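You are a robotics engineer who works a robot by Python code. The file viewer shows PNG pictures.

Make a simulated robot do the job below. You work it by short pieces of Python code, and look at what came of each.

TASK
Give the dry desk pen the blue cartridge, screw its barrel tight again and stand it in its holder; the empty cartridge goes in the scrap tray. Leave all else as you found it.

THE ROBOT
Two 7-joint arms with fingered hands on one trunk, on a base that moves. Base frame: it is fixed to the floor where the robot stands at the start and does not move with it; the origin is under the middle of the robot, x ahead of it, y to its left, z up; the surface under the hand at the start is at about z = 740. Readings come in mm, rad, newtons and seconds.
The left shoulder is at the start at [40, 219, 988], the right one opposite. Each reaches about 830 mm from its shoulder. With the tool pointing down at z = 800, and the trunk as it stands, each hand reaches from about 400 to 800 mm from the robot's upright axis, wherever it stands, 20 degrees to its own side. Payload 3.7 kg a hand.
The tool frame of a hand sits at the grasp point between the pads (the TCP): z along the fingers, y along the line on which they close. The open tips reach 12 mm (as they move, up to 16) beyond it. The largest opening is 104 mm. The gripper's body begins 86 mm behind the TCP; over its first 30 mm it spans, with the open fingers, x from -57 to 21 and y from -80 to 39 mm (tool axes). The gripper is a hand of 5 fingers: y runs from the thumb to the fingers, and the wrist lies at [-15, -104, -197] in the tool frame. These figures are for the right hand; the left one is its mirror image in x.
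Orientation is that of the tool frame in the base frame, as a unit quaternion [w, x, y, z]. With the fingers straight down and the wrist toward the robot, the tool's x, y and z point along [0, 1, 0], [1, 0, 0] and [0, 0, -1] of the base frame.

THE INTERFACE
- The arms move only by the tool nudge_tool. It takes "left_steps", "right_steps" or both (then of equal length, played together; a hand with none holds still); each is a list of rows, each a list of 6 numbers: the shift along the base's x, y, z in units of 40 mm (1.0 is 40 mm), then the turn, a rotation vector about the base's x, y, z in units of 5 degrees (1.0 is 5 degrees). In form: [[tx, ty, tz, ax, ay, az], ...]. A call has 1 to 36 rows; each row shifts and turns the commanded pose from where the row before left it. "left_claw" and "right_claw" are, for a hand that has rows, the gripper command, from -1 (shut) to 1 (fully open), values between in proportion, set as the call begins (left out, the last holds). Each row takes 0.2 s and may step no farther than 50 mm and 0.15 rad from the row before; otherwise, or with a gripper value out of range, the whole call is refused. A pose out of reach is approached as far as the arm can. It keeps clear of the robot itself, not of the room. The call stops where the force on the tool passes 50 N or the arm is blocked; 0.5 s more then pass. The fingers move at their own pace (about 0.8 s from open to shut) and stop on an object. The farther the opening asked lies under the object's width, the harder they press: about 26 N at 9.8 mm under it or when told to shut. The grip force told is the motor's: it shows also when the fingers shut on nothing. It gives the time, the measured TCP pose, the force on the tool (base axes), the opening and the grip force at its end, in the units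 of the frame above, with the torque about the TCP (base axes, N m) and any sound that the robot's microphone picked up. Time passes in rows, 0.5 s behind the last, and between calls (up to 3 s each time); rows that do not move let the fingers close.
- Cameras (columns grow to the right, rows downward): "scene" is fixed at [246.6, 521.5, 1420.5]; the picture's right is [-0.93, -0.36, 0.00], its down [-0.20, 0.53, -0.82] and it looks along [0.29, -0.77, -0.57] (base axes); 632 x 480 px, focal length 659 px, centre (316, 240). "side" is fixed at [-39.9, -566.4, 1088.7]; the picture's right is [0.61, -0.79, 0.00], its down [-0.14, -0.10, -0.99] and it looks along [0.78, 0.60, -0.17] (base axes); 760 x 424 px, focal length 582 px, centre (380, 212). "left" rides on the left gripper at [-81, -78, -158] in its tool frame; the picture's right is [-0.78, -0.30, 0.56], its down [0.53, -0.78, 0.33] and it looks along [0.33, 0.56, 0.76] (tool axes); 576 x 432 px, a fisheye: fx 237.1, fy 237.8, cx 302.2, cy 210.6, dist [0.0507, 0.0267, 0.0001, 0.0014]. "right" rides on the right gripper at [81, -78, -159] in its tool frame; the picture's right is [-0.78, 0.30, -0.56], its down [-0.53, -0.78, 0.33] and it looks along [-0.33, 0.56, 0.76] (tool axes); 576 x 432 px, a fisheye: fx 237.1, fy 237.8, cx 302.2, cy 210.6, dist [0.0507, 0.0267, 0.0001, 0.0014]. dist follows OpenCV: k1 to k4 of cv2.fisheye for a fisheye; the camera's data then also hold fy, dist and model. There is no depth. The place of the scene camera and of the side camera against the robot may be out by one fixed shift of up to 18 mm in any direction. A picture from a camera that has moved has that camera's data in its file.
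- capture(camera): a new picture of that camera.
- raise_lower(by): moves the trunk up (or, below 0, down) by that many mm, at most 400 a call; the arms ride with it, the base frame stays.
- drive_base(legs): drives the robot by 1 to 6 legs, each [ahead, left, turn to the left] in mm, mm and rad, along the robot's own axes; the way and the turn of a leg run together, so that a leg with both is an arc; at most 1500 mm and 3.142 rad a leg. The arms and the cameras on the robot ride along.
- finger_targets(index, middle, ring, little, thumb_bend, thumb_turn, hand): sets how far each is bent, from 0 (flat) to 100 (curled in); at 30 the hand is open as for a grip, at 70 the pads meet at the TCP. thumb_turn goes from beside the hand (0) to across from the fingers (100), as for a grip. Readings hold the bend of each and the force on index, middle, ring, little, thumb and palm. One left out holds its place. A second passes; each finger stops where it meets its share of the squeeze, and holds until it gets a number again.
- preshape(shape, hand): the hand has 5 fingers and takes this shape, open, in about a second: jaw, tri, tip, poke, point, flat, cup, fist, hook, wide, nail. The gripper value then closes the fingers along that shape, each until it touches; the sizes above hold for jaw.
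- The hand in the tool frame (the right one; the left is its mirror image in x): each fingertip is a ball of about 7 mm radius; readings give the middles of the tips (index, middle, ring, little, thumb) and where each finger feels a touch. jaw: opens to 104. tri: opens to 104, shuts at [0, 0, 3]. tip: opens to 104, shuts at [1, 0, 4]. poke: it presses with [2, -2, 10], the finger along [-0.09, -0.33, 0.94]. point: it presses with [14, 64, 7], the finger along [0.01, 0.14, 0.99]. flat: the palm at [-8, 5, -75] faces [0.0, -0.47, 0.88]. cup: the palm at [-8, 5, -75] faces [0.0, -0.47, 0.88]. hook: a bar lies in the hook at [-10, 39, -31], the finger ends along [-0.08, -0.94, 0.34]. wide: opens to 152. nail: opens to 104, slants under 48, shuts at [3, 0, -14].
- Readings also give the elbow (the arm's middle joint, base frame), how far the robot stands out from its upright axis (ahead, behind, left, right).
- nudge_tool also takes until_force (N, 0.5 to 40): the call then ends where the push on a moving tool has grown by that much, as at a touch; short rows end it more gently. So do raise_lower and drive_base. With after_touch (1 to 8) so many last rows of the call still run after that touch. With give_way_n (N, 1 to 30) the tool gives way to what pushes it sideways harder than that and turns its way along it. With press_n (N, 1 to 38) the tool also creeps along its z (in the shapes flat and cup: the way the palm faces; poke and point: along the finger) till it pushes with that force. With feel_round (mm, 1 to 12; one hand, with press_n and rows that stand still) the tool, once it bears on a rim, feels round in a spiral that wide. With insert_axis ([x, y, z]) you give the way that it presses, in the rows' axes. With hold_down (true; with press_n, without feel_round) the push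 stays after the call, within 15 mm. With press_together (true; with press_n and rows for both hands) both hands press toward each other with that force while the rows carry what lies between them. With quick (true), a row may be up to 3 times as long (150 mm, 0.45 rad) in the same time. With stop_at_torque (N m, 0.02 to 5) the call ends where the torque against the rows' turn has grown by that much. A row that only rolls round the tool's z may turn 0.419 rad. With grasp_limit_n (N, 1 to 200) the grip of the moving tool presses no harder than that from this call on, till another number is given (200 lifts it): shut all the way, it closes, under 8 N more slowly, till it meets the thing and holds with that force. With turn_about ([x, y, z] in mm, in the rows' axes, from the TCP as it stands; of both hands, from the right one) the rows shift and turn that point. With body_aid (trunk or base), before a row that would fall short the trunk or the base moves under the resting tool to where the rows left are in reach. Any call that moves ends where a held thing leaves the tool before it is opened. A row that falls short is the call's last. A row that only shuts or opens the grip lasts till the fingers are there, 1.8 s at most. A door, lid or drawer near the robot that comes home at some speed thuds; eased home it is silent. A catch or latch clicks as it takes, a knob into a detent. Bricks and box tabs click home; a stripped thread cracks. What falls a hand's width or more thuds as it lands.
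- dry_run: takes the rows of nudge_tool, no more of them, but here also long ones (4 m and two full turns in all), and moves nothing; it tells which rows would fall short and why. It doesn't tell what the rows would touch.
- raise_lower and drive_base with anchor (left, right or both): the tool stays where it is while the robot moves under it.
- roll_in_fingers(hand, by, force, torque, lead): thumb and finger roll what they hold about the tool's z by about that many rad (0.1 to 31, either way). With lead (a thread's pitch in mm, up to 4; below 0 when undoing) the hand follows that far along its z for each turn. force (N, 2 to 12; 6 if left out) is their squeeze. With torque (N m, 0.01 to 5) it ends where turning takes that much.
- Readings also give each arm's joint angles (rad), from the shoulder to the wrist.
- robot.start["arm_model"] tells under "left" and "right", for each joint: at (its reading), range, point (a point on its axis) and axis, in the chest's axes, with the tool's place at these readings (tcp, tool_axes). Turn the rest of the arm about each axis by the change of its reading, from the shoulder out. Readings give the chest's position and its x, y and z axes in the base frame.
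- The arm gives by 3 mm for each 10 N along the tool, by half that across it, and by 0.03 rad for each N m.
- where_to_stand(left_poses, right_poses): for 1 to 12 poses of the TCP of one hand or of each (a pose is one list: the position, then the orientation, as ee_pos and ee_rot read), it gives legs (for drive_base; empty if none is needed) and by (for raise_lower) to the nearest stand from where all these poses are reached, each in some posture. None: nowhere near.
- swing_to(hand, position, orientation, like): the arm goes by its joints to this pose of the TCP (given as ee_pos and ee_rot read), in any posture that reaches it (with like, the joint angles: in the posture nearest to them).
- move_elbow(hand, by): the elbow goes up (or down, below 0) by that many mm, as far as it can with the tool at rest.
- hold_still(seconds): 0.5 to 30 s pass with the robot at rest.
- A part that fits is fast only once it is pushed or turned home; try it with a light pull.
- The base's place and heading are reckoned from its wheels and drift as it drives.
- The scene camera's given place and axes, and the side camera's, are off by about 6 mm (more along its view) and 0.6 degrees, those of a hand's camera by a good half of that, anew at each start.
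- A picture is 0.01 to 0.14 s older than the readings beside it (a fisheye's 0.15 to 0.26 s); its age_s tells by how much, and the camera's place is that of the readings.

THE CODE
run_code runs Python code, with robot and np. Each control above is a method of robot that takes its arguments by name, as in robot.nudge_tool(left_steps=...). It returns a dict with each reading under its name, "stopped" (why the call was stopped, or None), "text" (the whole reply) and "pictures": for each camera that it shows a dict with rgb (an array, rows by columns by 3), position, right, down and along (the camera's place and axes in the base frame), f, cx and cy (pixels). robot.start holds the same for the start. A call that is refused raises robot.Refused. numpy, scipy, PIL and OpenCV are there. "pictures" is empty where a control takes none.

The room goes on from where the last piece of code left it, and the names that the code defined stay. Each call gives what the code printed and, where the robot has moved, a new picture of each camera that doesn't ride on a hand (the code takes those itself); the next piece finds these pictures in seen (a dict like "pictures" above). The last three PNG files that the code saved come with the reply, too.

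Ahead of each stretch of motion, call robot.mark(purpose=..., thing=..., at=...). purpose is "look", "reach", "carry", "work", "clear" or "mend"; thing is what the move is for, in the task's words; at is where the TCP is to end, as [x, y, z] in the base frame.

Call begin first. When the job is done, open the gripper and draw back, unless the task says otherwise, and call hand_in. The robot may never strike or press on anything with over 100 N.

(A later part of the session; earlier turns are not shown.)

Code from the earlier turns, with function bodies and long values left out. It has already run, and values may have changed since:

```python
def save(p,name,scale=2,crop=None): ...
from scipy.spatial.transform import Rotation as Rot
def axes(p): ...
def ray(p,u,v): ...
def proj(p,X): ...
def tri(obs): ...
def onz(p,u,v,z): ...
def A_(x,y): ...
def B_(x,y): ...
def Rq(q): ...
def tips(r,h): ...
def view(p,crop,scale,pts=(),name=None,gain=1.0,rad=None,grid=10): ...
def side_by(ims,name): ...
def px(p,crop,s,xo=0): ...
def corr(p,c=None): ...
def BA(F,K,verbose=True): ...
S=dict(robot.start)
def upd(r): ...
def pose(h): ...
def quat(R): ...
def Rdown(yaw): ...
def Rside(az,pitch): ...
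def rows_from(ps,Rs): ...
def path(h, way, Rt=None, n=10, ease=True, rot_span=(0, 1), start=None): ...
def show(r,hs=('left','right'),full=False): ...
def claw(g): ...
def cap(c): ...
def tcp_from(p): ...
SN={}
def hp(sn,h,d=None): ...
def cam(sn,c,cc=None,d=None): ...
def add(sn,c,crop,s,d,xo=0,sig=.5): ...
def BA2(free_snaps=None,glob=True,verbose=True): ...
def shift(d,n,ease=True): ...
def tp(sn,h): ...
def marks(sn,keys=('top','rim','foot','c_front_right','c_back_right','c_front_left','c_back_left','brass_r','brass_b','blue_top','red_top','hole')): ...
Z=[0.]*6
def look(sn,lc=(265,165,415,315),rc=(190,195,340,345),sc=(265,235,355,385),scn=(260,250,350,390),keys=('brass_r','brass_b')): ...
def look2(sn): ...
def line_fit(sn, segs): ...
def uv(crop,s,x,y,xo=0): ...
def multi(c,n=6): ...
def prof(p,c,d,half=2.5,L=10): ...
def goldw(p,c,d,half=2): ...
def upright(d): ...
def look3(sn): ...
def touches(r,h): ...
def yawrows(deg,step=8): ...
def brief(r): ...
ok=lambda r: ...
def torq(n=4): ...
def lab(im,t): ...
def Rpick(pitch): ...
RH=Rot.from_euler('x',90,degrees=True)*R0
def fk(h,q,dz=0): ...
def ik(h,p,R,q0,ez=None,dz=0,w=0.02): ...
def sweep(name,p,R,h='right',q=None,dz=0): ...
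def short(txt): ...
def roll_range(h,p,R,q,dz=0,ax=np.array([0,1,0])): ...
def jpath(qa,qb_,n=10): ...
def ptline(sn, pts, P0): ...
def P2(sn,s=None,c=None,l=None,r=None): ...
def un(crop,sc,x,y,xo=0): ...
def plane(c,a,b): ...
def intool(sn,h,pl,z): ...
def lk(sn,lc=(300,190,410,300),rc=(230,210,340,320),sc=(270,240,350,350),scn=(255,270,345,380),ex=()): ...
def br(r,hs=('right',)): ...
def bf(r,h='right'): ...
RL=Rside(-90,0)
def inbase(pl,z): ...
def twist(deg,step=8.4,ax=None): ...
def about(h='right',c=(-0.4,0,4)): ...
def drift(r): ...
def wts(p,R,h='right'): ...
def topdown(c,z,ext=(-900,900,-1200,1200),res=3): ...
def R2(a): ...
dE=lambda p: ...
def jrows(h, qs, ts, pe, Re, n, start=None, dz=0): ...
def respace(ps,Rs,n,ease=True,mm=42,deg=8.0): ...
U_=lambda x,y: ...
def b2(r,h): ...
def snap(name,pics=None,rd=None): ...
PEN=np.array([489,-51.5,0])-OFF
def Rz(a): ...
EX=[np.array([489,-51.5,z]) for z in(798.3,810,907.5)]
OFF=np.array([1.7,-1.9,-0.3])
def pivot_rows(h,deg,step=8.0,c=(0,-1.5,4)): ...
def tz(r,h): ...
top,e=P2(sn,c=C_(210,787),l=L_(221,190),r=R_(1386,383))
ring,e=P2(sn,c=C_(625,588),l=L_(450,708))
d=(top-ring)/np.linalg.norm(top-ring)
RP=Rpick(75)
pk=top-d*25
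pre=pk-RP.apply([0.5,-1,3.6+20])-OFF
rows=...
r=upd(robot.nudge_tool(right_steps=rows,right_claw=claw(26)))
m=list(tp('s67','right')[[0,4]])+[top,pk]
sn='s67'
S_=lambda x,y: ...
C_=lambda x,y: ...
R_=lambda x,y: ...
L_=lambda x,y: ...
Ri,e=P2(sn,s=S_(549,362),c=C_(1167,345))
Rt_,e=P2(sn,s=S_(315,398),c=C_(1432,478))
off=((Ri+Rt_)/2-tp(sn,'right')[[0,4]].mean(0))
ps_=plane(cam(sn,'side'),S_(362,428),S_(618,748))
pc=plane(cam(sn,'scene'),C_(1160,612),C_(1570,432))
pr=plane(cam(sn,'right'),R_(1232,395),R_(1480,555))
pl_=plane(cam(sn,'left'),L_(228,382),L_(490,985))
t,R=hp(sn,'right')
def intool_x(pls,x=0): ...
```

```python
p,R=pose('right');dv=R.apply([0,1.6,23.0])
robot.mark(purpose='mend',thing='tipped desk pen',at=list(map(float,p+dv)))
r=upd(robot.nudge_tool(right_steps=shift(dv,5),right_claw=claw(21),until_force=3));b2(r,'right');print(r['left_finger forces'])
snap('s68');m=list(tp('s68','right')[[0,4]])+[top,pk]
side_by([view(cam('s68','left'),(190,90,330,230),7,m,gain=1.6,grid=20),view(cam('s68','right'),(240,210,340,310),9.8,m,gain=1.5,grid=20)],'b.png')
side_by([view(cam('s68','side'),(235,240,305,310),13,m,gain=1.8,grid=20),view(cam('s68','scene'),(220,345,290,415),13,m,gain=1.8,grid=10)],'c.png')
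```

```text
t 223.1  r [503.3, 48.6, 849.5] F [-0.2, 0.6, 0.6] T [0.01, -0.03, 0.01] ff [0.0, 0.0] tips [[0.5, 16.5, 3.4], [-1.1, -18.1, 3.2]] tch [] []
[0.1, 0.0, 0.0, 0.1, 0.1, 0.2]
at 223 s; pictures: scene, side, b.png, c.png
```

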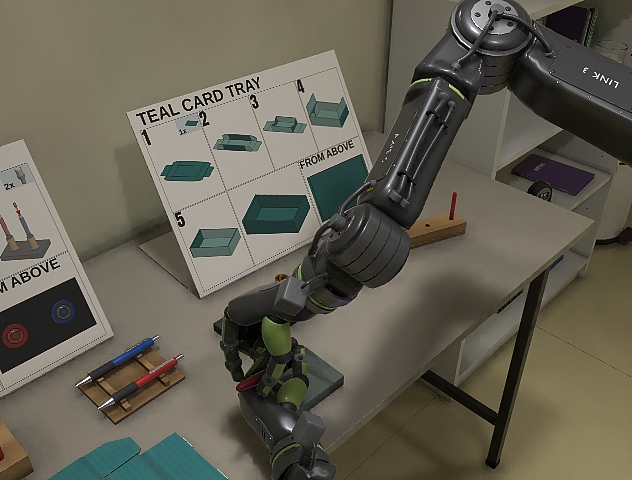

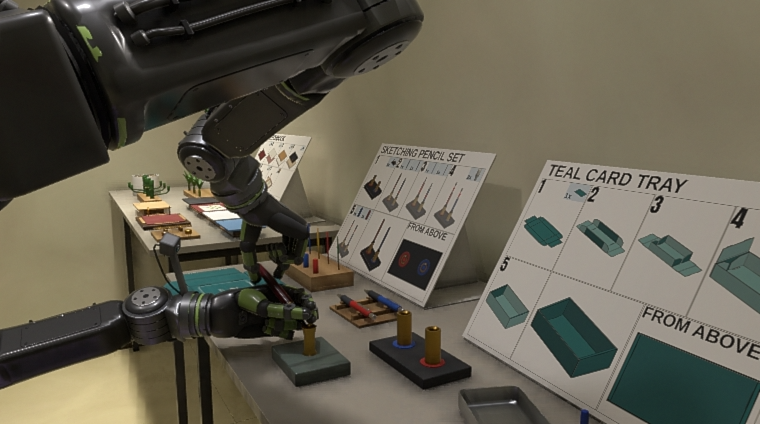

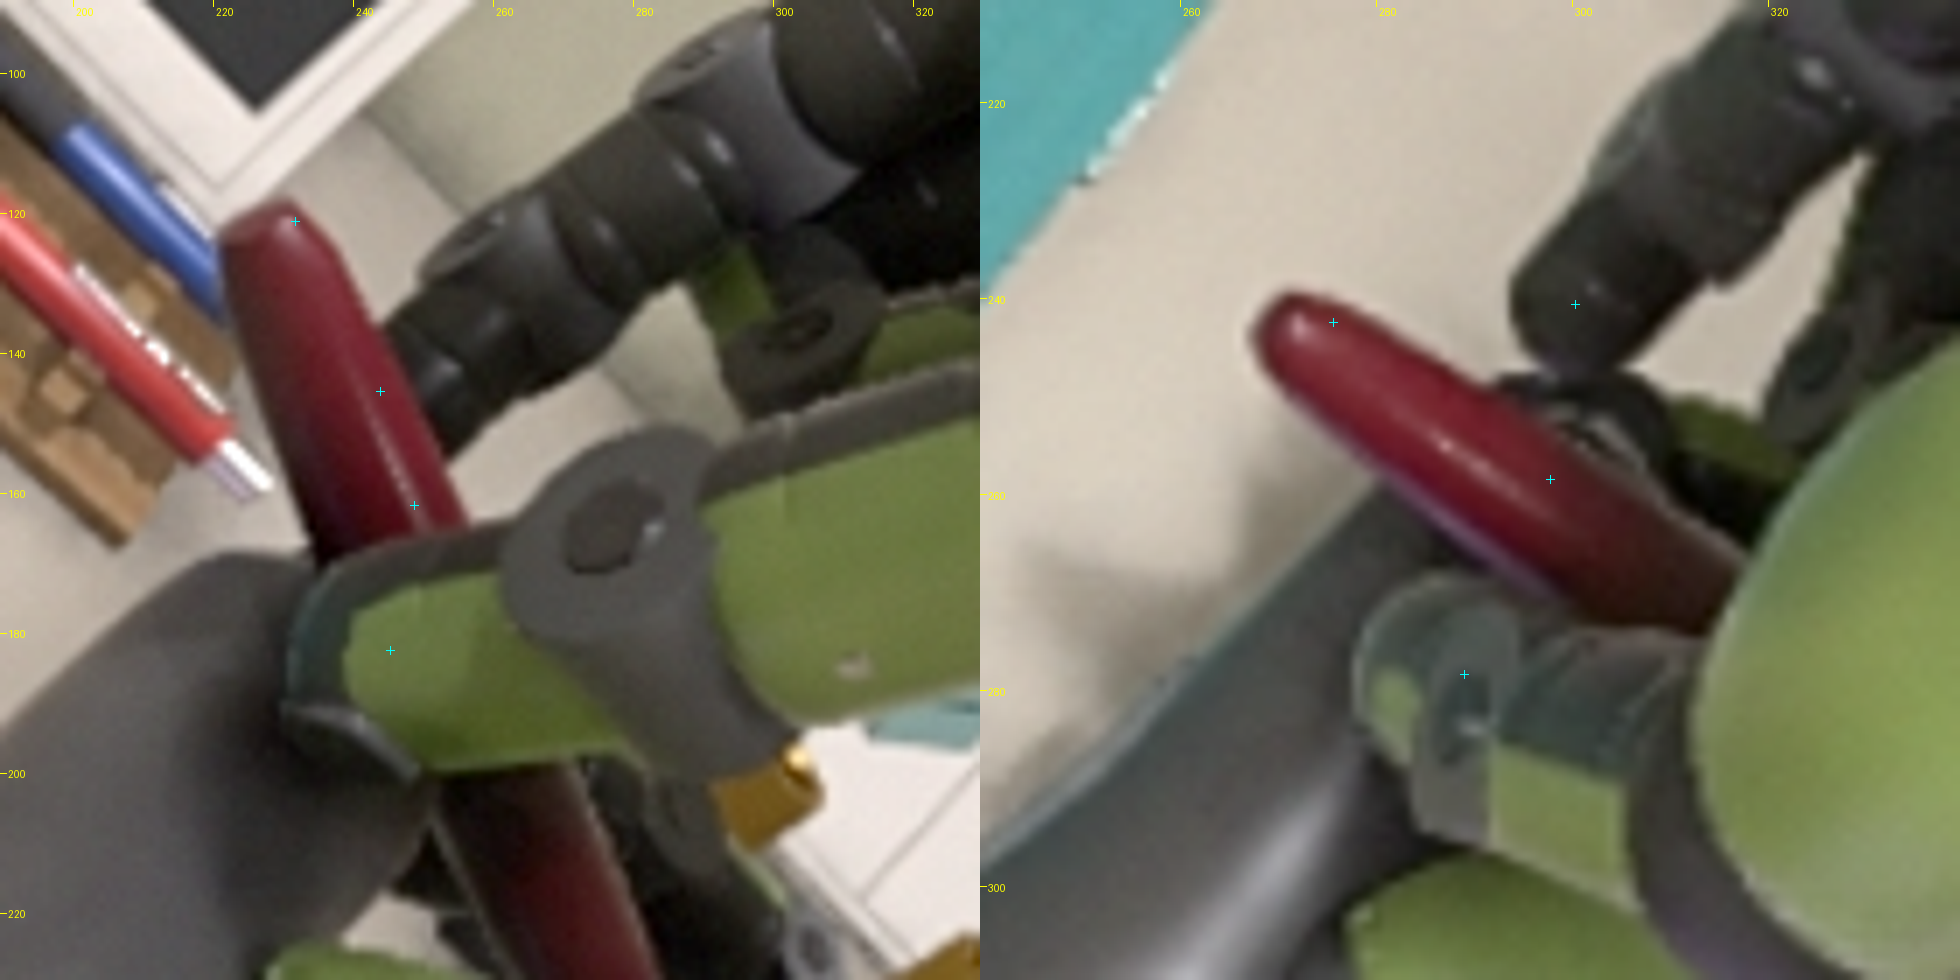

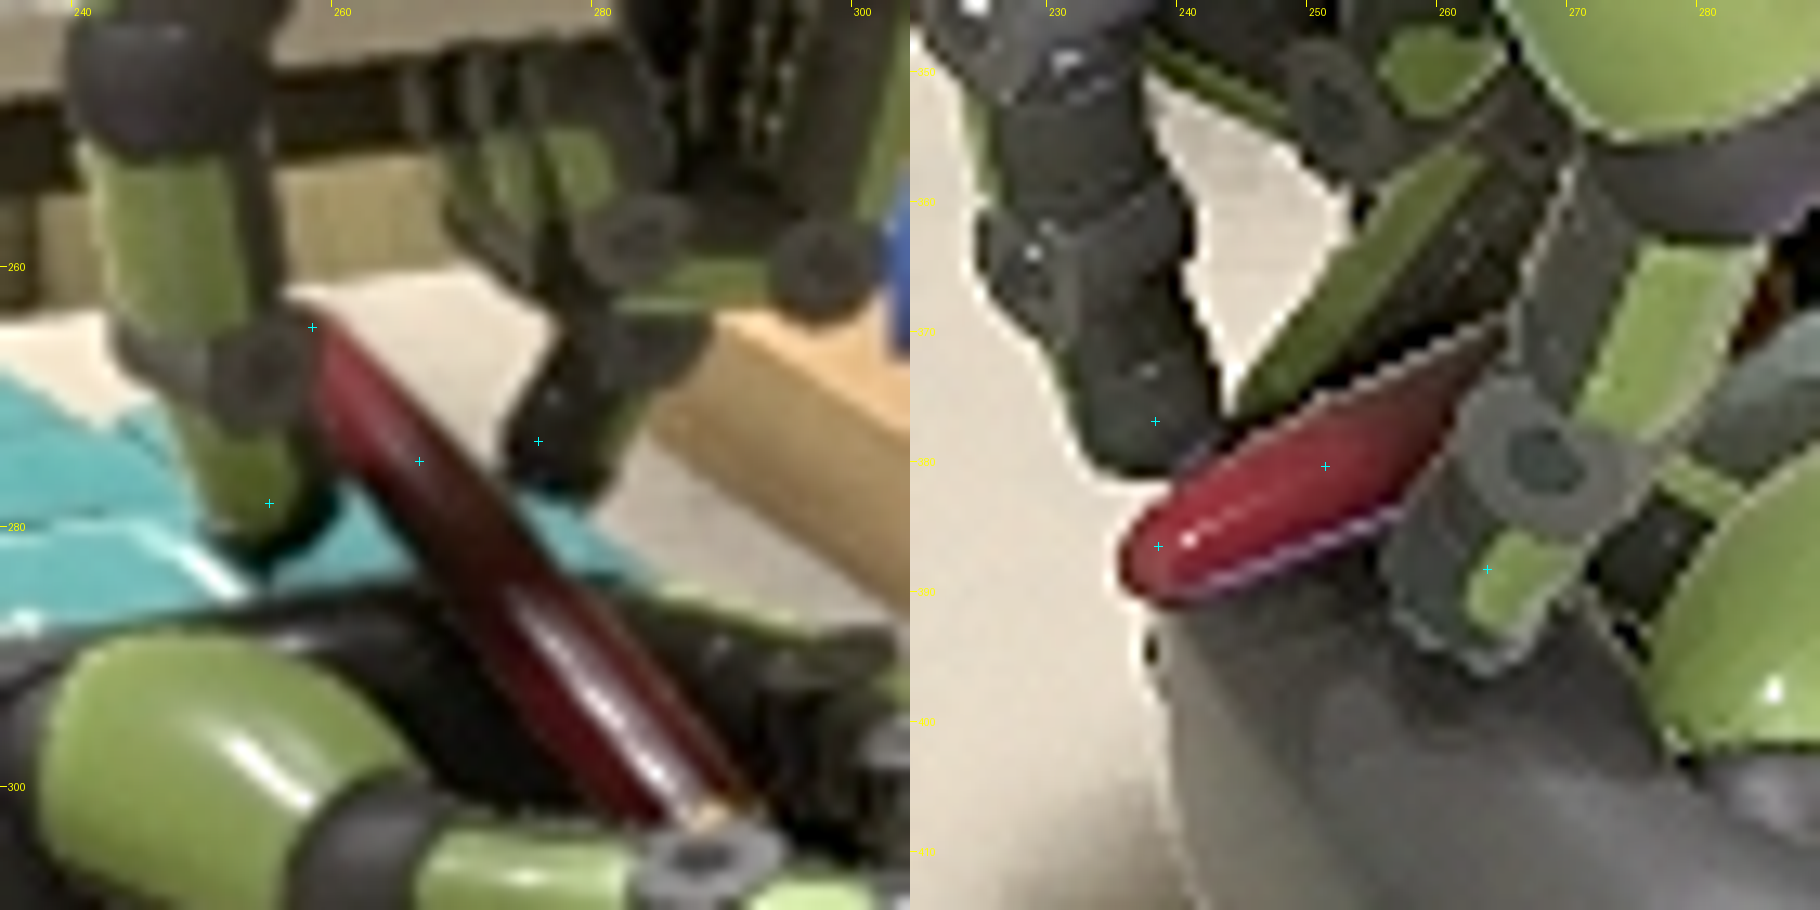

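```python
r=upd(robot.nudge_tool(right_steps=[Z],right_claw=-1,grasp_limit_n=6));b2(r,'right')
r=upd(robot.hold_still(seconds=0.5));b2(r,'right')
```

```text
t 224.4  r [503.4, 48.5, 849.7] F [0.12, -0.35, 0.21] T [0.0, -0.01, 0.01] ff [5.8, 5.9] tips [[1.4, 9.7, 3.8], [0.1, -12.7, 3.7]] tch [[-0.2, 4.7, 3.4], [-0.1, -7.0, 3.2]] []
t 224.9  r [503.4, 48.5, 849.7] F [0.01, 0.26, 0.09] T [-0.01, -0.01, 0.0] ff [5.8, 5.8] tips [[1.4, 9.7, 3.8], [0.1, -12.7, 3.7]] tch [[0.4, 5.1, 2.6], [0.4, -6.9, 2.9]] []
at 225 s; pictures: scene, side
```

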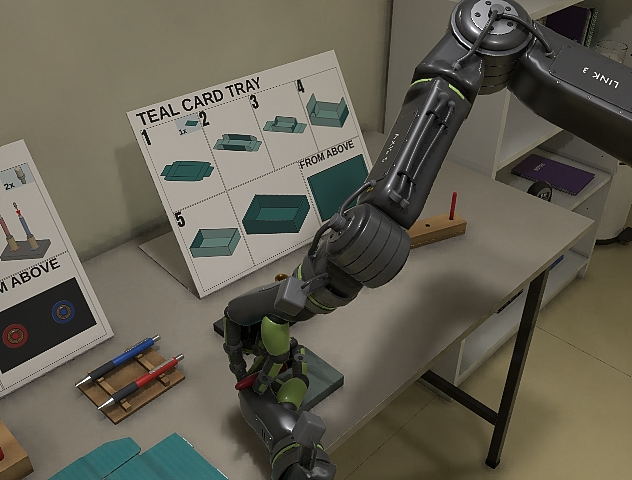

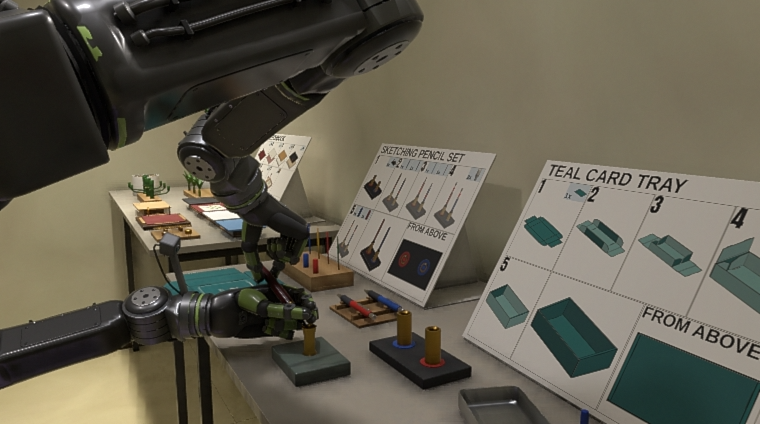

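```python
p,R=pose('right');pinR=np.array([0.6,-1.2,2.8]);Lp=118.5
ps=[p+np.array([1,6,38])*x for x in np.linspace(0,1,7)];Rs=[R]*7
ax=np.cross(d,[0,0,1]);ax/=np.linalg.norm(ax);d2=Rot.from_rotvec(ax*np.radians(4)).apply(d);U=upright(d2)
nt=pinR+R.inv().apply(-d2*Lp);n0=ps[-1]+R.apply(nt);goal=np.array([489,-51.5,818.])-OFF
for x in np.linspace(0,1,31)[1:]:
    Rx=Rot.from_rotvec(U.as_rotvec()*x)*R;ps.append(n0+(goal-n0)*x+np.array([0,0,10])*np.sin(np.pi*x)-Rx.apply(nt));Rs.append(Rx)
rr,PP,_=respace(np.array(ps),Rs,17,mm=14,deg=8)
print(np.linalg.norm(np.array(rr)[:,3:],axis=1).max()*5,PP[-1],n0)
rr=[Z,Z,Z]+rr
lr=[Z]*9+path('left',[[487.5,0,816]],RL,11)
print(robot.dry_run(left_steps=lr,right_steps=rr)['text'][:100])
robot.mark(purpose='mend',thing='tipped desk pen',at=list(map(float,PP[-1])))
r=upd(robot.nudge_tool(left_steps=lr,right_steps=rr,left_claw=claw(40)));b2(r,'right');print(S['right_joint angles'],S['right_elbow'])
lk('s69',lc=(280,150,430,300),rc=(240,200,400,360),sc=(270,200,360,350),scn=(255,240,345,390),ex=[np.array([489,-51.5,798.3])])
```

```text
6.003107199274246 [487.91792328 -52.6406486  936.91236965] [482.88770705 -45.21048693 827.09008617]
every row is in reach
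left fingertips at the last pose, as now bent (base frame): [[493.0, -5.0, 826
t 230.8  r [489.6, -53.0, 936.0] F [0.3, -0.2, -0.5] T [0.0, -0.03, 0.0] ff [5.7, 5.7] tips [[1.4, 9.7, 3.8], [0.1, -12.7, 3.7]] tch [[0.0, 4.8, 2.6], [-0.6, -6.9, 2.9]] []
[1.164, 1.021, -1.44, 2.149, 0.049, -0.426, 2.698] [204.0, -478.1, 994.4]
at 231 s; pictures: scene, side, b.png, c.png
```

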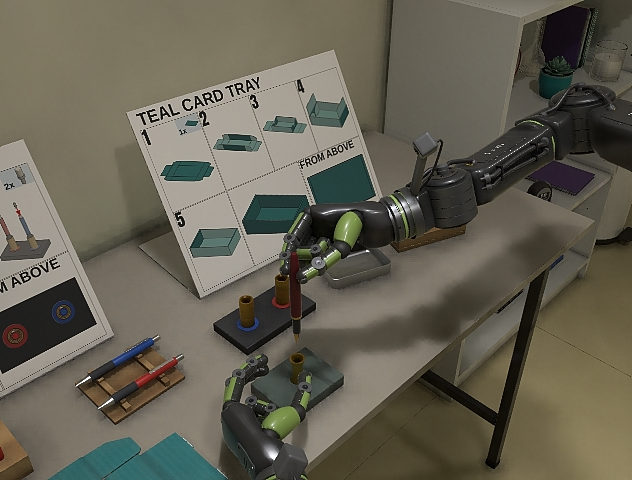

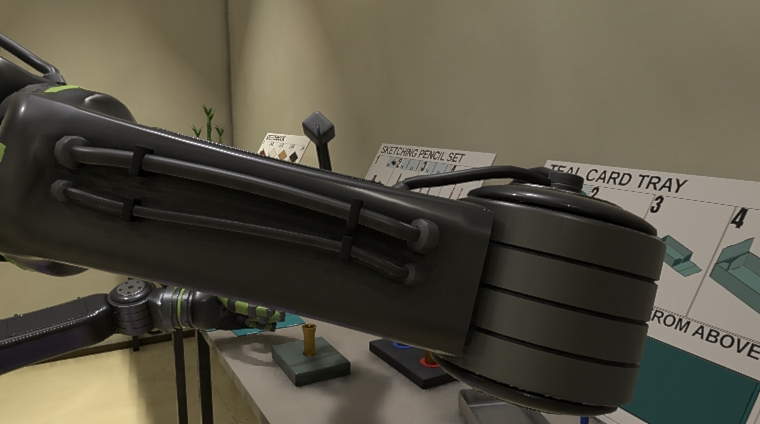

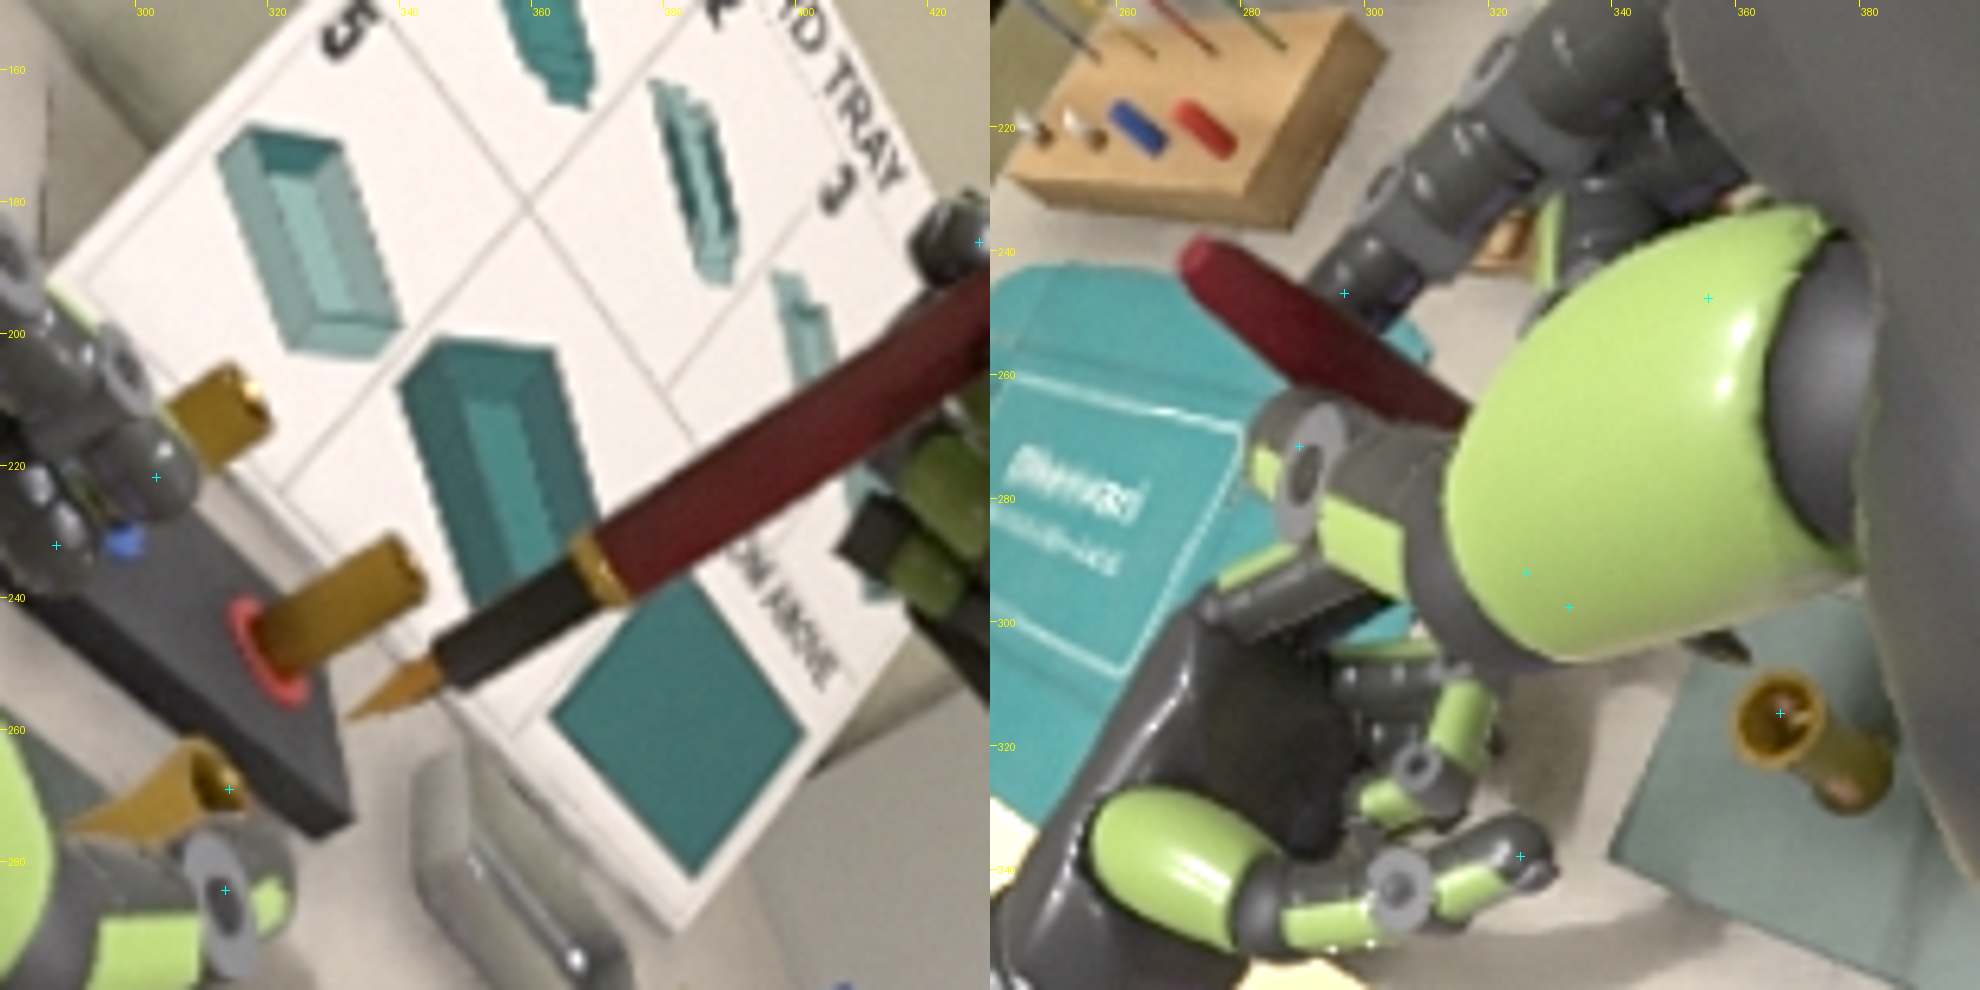

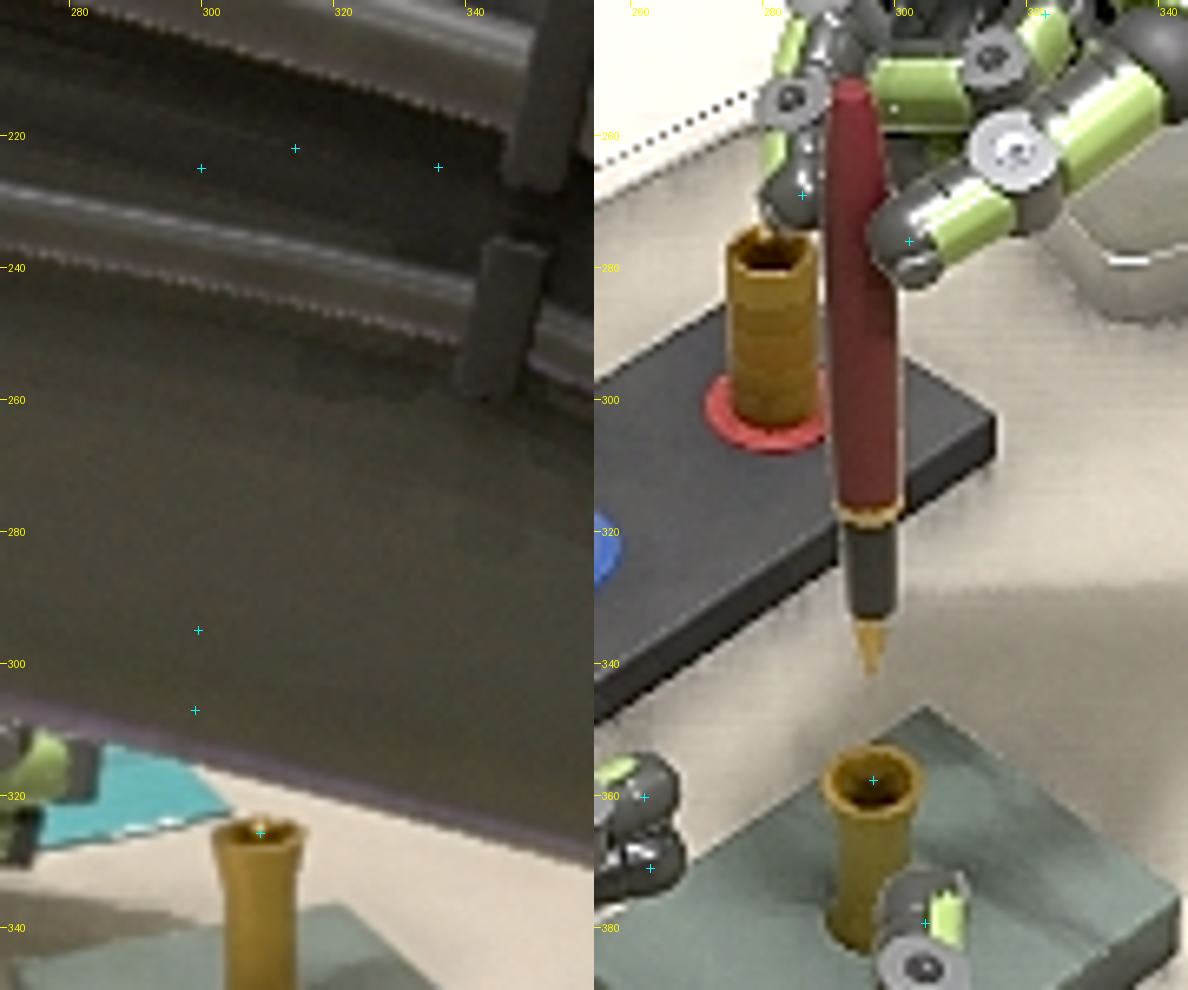

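```python
sn='s69'
L_=lambda x,y:un((280,150),6.6,x,y);R_=lambda x,y:un((240,200),990/160,x,y,990);C_=lambda x,y:un((255,240),6.6,x,y,594)
MOUTH=np.array([489,-51.5,798.5])
def pin_cam(sn,h,uv_,X):
    # shift the hand's pose across the line of sight so that its camera sees the known point X at uv_
    o,dd_=ray(cam(sn,h),*uv_);v=X-o;c=v-dd_*(v@dd_);SN[sn]['d'][h][:3]+=c;return c.round(1)
print(pin_cam(sn,'right',R_(1779,718),MOUTH),pin_cam(sn,'left',L_(218,781),MOUTH))
pr=plane(cam(sn,'right'),R_(1203,257),R_(1742,655));pl_=plane(cam(sn,'left'),L_(447,665),L_(985,318));pc=plane(cam(sn,'scene'),C_(871,612),C_(851,90))
for z in(820,865,935,960):print(z,inbase([pr,pl_,pc],z),inbase([pr,pc],z)[0])
print(P2(sn,c=C_(871,679),l=L_(346,718)),P2(sn,c=C_(868,510),l=L_(602,566)))
```

```text
[ 0.9 -0.3  0.2] [-1.7 -1.1  0.9]
820 (array([490.4, -58.3]), array([ 0. , -1.1,  1.1])) [491.2 -57.4]
865 (array([490.7, -56.9]), array([ 0. , -1.1,  1. ])) [491.5 -56.1]
935 (array([491.2, -54.8]), array([ 0. , -1. ,  0.9])) [491.9 -54. ]
960 (array([491.4, -54. ]), array([ 0. , -0.9,  0.9])) [492.1 -53.3]
(array([490.4, -56.2, 820.3]), [0.8, 0.8]) (array([489. , -52.4, 866.8]), [0.7, 0.7])
at 231 s; pictures: none, as the robot has not moved
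```

```python
print(np.round(RL.as_matrix(),3)); print(np.round(RH.as_matrix(),3)); print(OFF, PEN, MOUTH, EX)
print(list(S.keys()) if hasattr(S,'keys') else S)
```

```text
[[ 0.  1.  0.]
 [ 0.  0. -1.]
 [-1.  0.  0.]]
[[ 0.  1.  0.]
 [ 0.  0.  1.]
 [ 1.  0. -0.]]
[ 1.7 -1.9 -0.3] [ 4.86e+02 -4.92e+01 -3.00e-01] [489.  -51.5 798.5] [array([489. , -51.5, 798.3]), array([489. , -51.5, 810. ]), array([489. , -51.5, 907.5])]
['stopped', 'text', 'time_s', 'left_ee_pos', 'left_ee_rot', 'left_contact_force', 'left_torque', 'left_finger_gap', 'left_finger_force', 'left_shape', 'left_bend', 'left_finger forces', 'left_fingertips', 'left_joint angles', 'left_elbow', 'right_ee_pos', 'right_ee_rot', 'right_contact_force', 'right_torque', 'right_finger_gap', 'right_finger_force', 'right_shape', 'right_bend', 'right_finger forces', 'right_fingertips', 'right_joint angles', 'right_elbow', 'trunk travel left (down, up)', 'robot x, y, heading', 'stands out', 'chest position', 'chest axes', 'pictures', 'arm_model', "left joints allow a turn about the tool's z of", "right joints allow a turn about the tool's z of", 'left_mean force', 'right_mean force', 'right_touch', 'left_touch', 'fingers rolled', 'strokes', 'stopped in row 1 (left hand)', 'heard', 'stopped in row 8 (left hand)', 'stopped in row 4 (right hand)', 'stopped in row 1 (right hand)']
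at 231 s; pictures: none, as the robot has not moved
```

```python
snap('s70')
from PIL import Image
ims=[Image.fromarray(cam('s70',c)['rgb'].astype('uint8')) for c in ['scene','side','left','right']]
W=Image.new('RGB',(1400,920))
W.paste(ims[0],(0,0));W.paste(ims[1],(640,0));W.paste(ims[2],(0,484));W.paste(ims[3],(640,484))
W.save('a.png')
print(S['text'])
```

```text
time_s: 230.8
left_ee_pos: [487.2, -1.1, 816.7]
left_ee_rot: [-0.5, -0.5, -0.498, 0.501]
left_contact_force: [-0.1, -0.1, 0.5]
left_torque: [0.0, -0.01, -0.02]
left_finger_gap: 39.1
left_finger_force: 0.1
left_shape: tri
left_bend: [54.0, 55.0, 95.0, 96.0, 55.0, 100.0]
left_finger forces: [0.0, 0.0, 0.0, 0.1, 0.1, 0.1]
left_fingertips: [[-8.6, 27.6, 4.5], [9.0, 26.8, 3.8], [25.1, -7.0, -55.5], [36.3, -8.1, -62.1], [1.3, -28.6, 2.8]]
left_joint angles: [0.188, 0.312, -0.403, 1.693, 1.641, -0.52, 0.337]
left_elbow: [117.1, 313.9, 768.0]
right_ee_pos: [489.6, -53.0, 936.0]
right_ee_rot: [-0.388, 0.612, 0.5, 0.474]
right_contact_force: [0.3, -0.2, -0.5]
right_torque: [0.0, -0.03, 0.0]
right_finger_gap: 9.7
right_finger_force: 5.8
right_shape: tip
right_bend: [67.0, 100.0, 100.0, 100.0, 66.0, 100.0]
right_finger forces: [5.7, 0.0, 0.0, 0.0, 5.7, 0.0]
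right_fingertips: [[1.4, 9.7, 3.8], [-7.6, -2.2, -58.4], [-25.0, -4.5, -64.3], [-37.2, -6.5, -70.3], [0.1, -12.7, 3.7]]
right_touch: [[0.0, 4.8, 2.6], -, -, -, [-0.6, -6.9, 2.9]]
right_joint angles: [1.164, 1.021, -1.44, 2.149, 0.049, -0.426, 2.698]
right_elbow: [204.0, -478.1, 994.4]
left joints allow a turn about the tool's z of: [0.0, 0.0]
right joints allow a turn about the tool's z of: [2.793, -6.283]
trunk travel left (down, up): [-302.0, 169.0]
robot x, y, heading: [-1.5, 3.5, -0.001]
stands out: [552.0, 396.0, 378.0, 545.0]
chest position: [-1.3, 4.2, 1067.6]
chest axes: [[1.0, -0.0053, -0.0011], [0.0053, 1.0, 0.0007], [0.0011, -0.0007, 1.0]]
at 231 s; pictures: a.png
```

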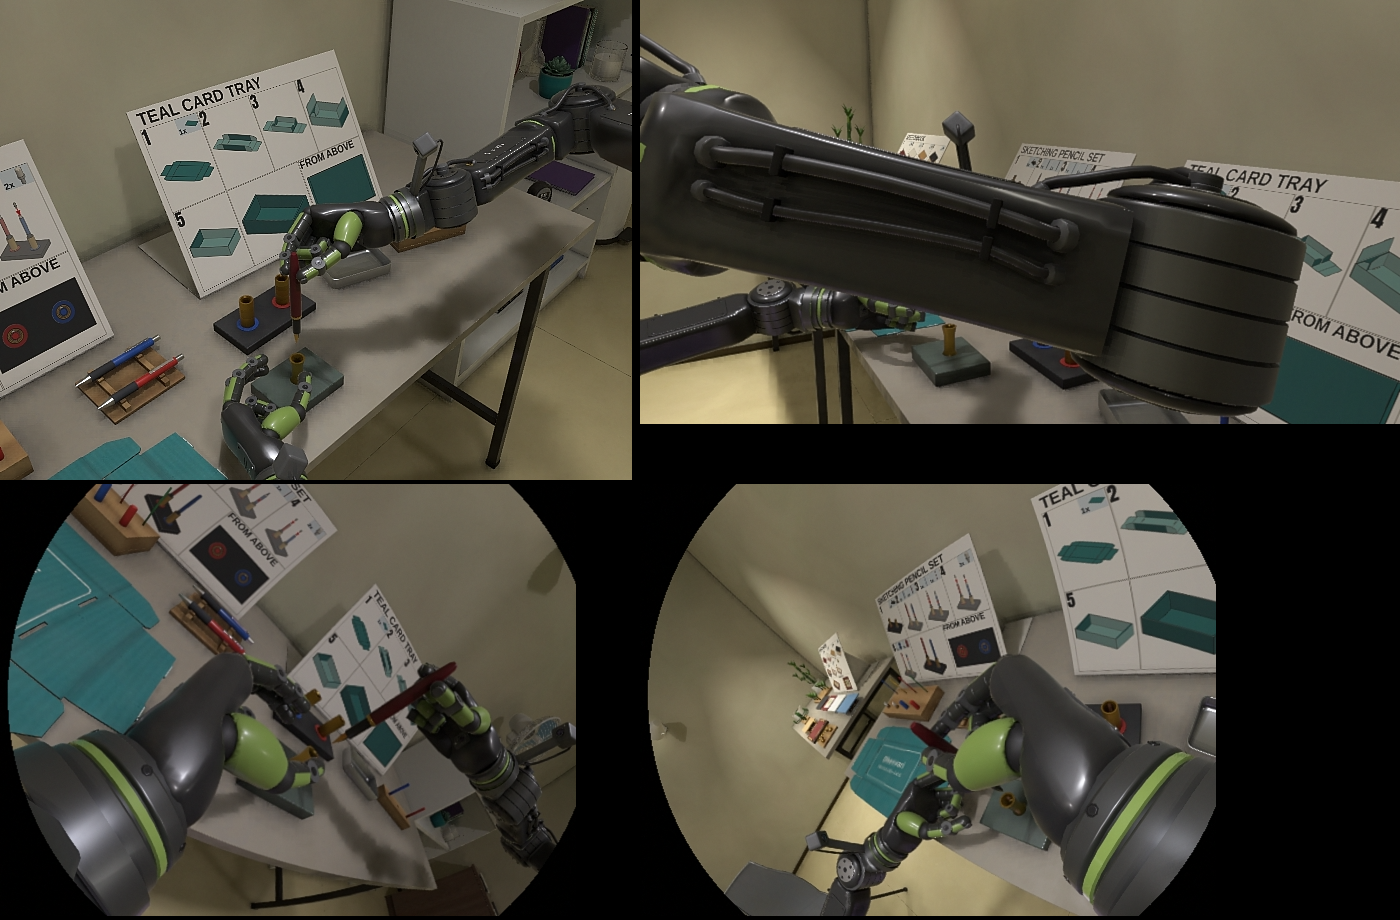

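```python
pts=[np.array(x) for x in [(490.5,-57,820),(490.7,-56,866),(491.7,-53.6,960),(489,-51.5,798.5)]]
side_by([view(cam('s70','left'),(300,160,470,300),6,pts,gain=1.8,grid=20),view(cam('s70','scene'),(255,240,345,400),5.25,pts,gain=1.6,grid=20)],'b.png')
```

```text
at 231 s; pictures: b.png
```

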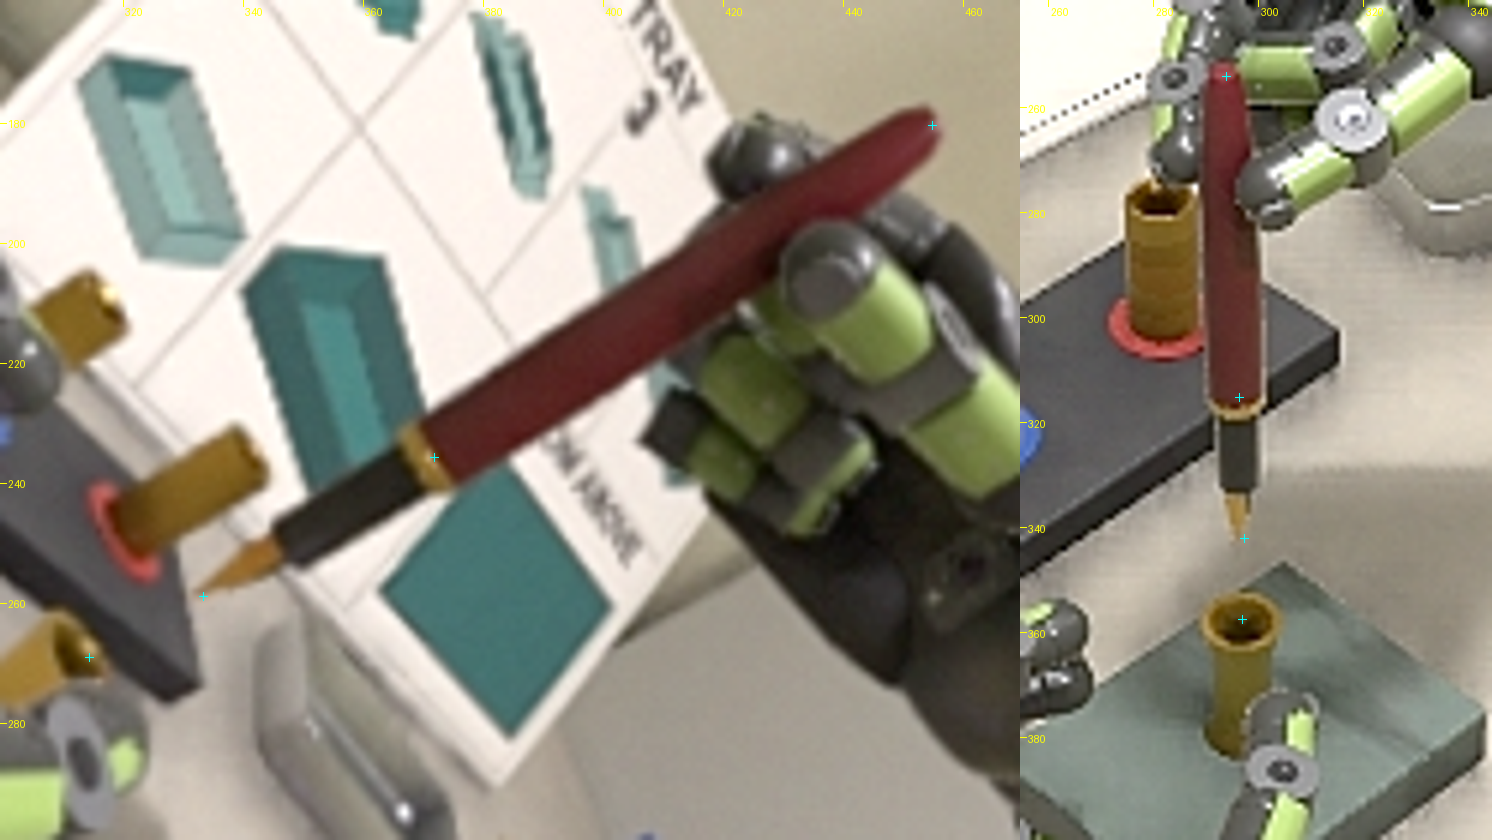

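```python
robot.mark(purpose='carry',thing='desk pen into its holder',at=[487.3,-50.2,882])
p,R=pose('right')
d=np.array([1.0,4.0,140.]);d/=np.linalg.norm(d)
Rt=upright(d)*R
rows=path('right',[p+[-2.2,2.8,-8],p+[-2.2,2.8,-19]],Rt,n=6,rot_span=(0,.6))
r=robot.nudge_tool(right_steps=rows,until_force=3);upd(r);b2(r,'right')
snap('s71')
pts=[np.array(x) for x in [(489,-51.5,801),(489,-51.5,847),(489,-51.5,941)]]
side_by([view(cam('s71','left'),(290,160,460,300),6,pts,gain=1.8,grid=20),view(cam('s71','scene'),(255,240,345,400),5.25,pts,gain=1.6,grid=20)],'b.png')
```

```text
t 232.4  r [487.0, -50.3, 918.9] F [0.3, -0.1, -0.7] T [0.02, 0.02, 0.02] ff [5.7, 5.8] tips [[1.4, 9.7, 3.8], [0.1, -12.7, 3.7]] tch [[-0.2, 5.5, 2.3], [0.6, -6.5, 3.1]] []
at 232 s; pictures: scene, side, b.png
```

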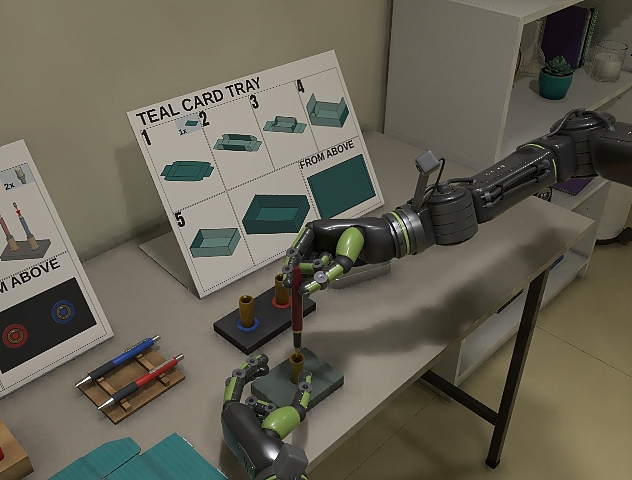

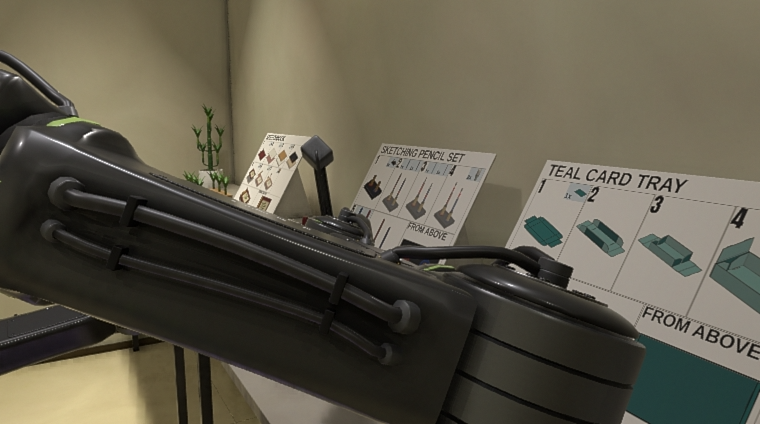

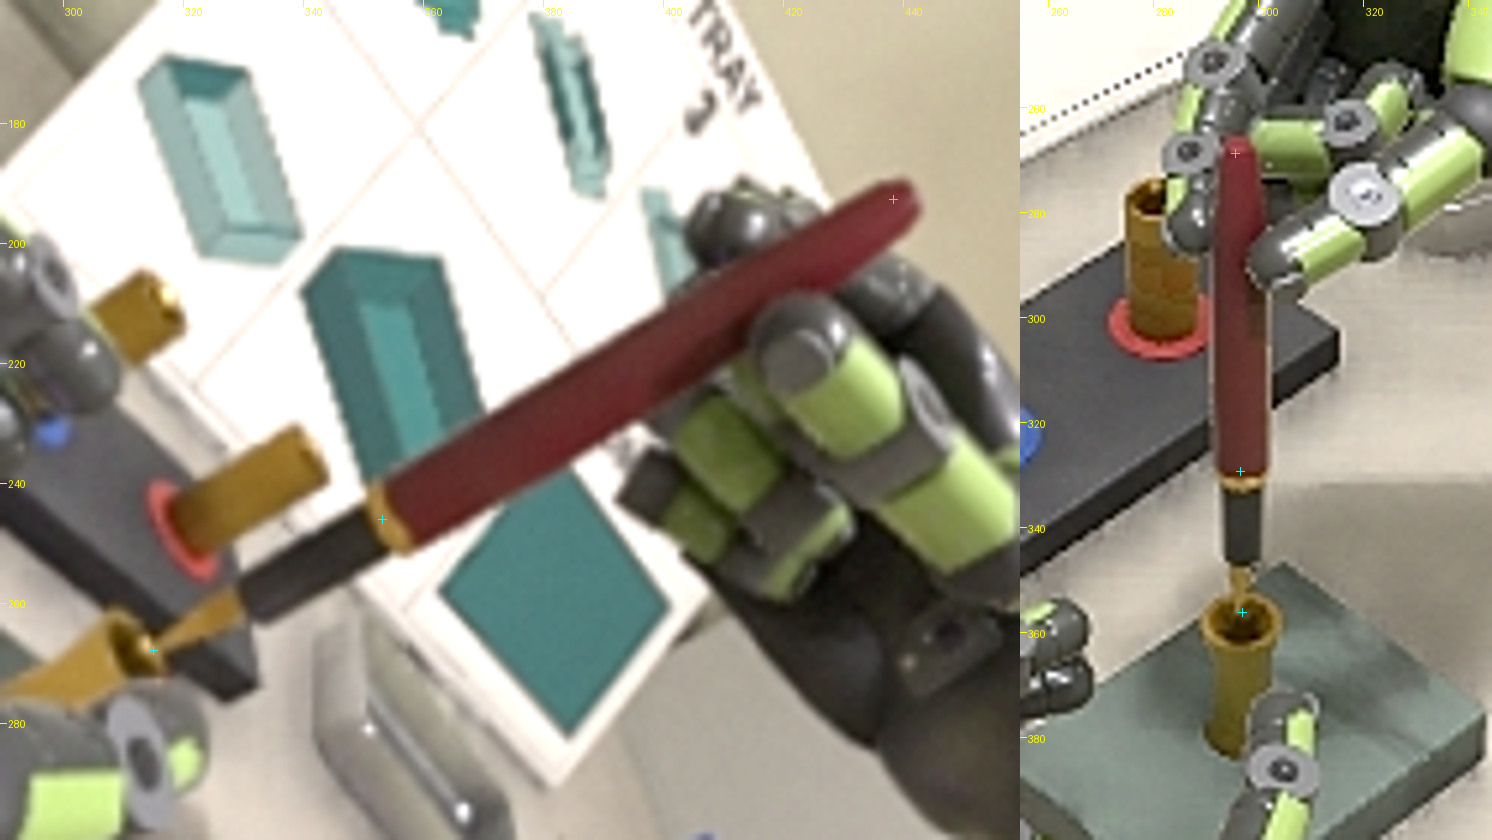

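```python
rows=shift([0,0,-30],6,False)+shift([0,0,-8],4,False)
r=robot.nudge_tool(right_steps=rows,until_force=2.0);upd(r);b2(r,'right')
snap('s72')
pts=[np.array(x) for x in [(489,-51.5,798.3),(489,-51.5,810),(489,-51.5,907.5)]]
side_by([view(cam('s72','left'),(270,170,440,310),6,pts,gain=1.8,grid=20),view(cam('s72','scene'),(255,240,345,400),5.25,pts,gain=1.6,grid=20)],'b.png')
```

```text
t 235.9 stopped in row 10 (right hand): the force on the tool changed by as much as was asked; the commanded pose now lies on the row's line, as far along as the tool got r [486.8, -50.8, 880.1] F [-0.2, -0.7, 1.1] T [-0.02, -0.05, 0.01] ff [6.2, 5.8] tips [[1.4, 9.7, 3.8], [0.1, -12.7, 3.7]] tch [[-0.2, 5.5, 2.6], [-0.5, -7.1, 3.2]] []
at 236 s; pictures: scene, side, b.png
```

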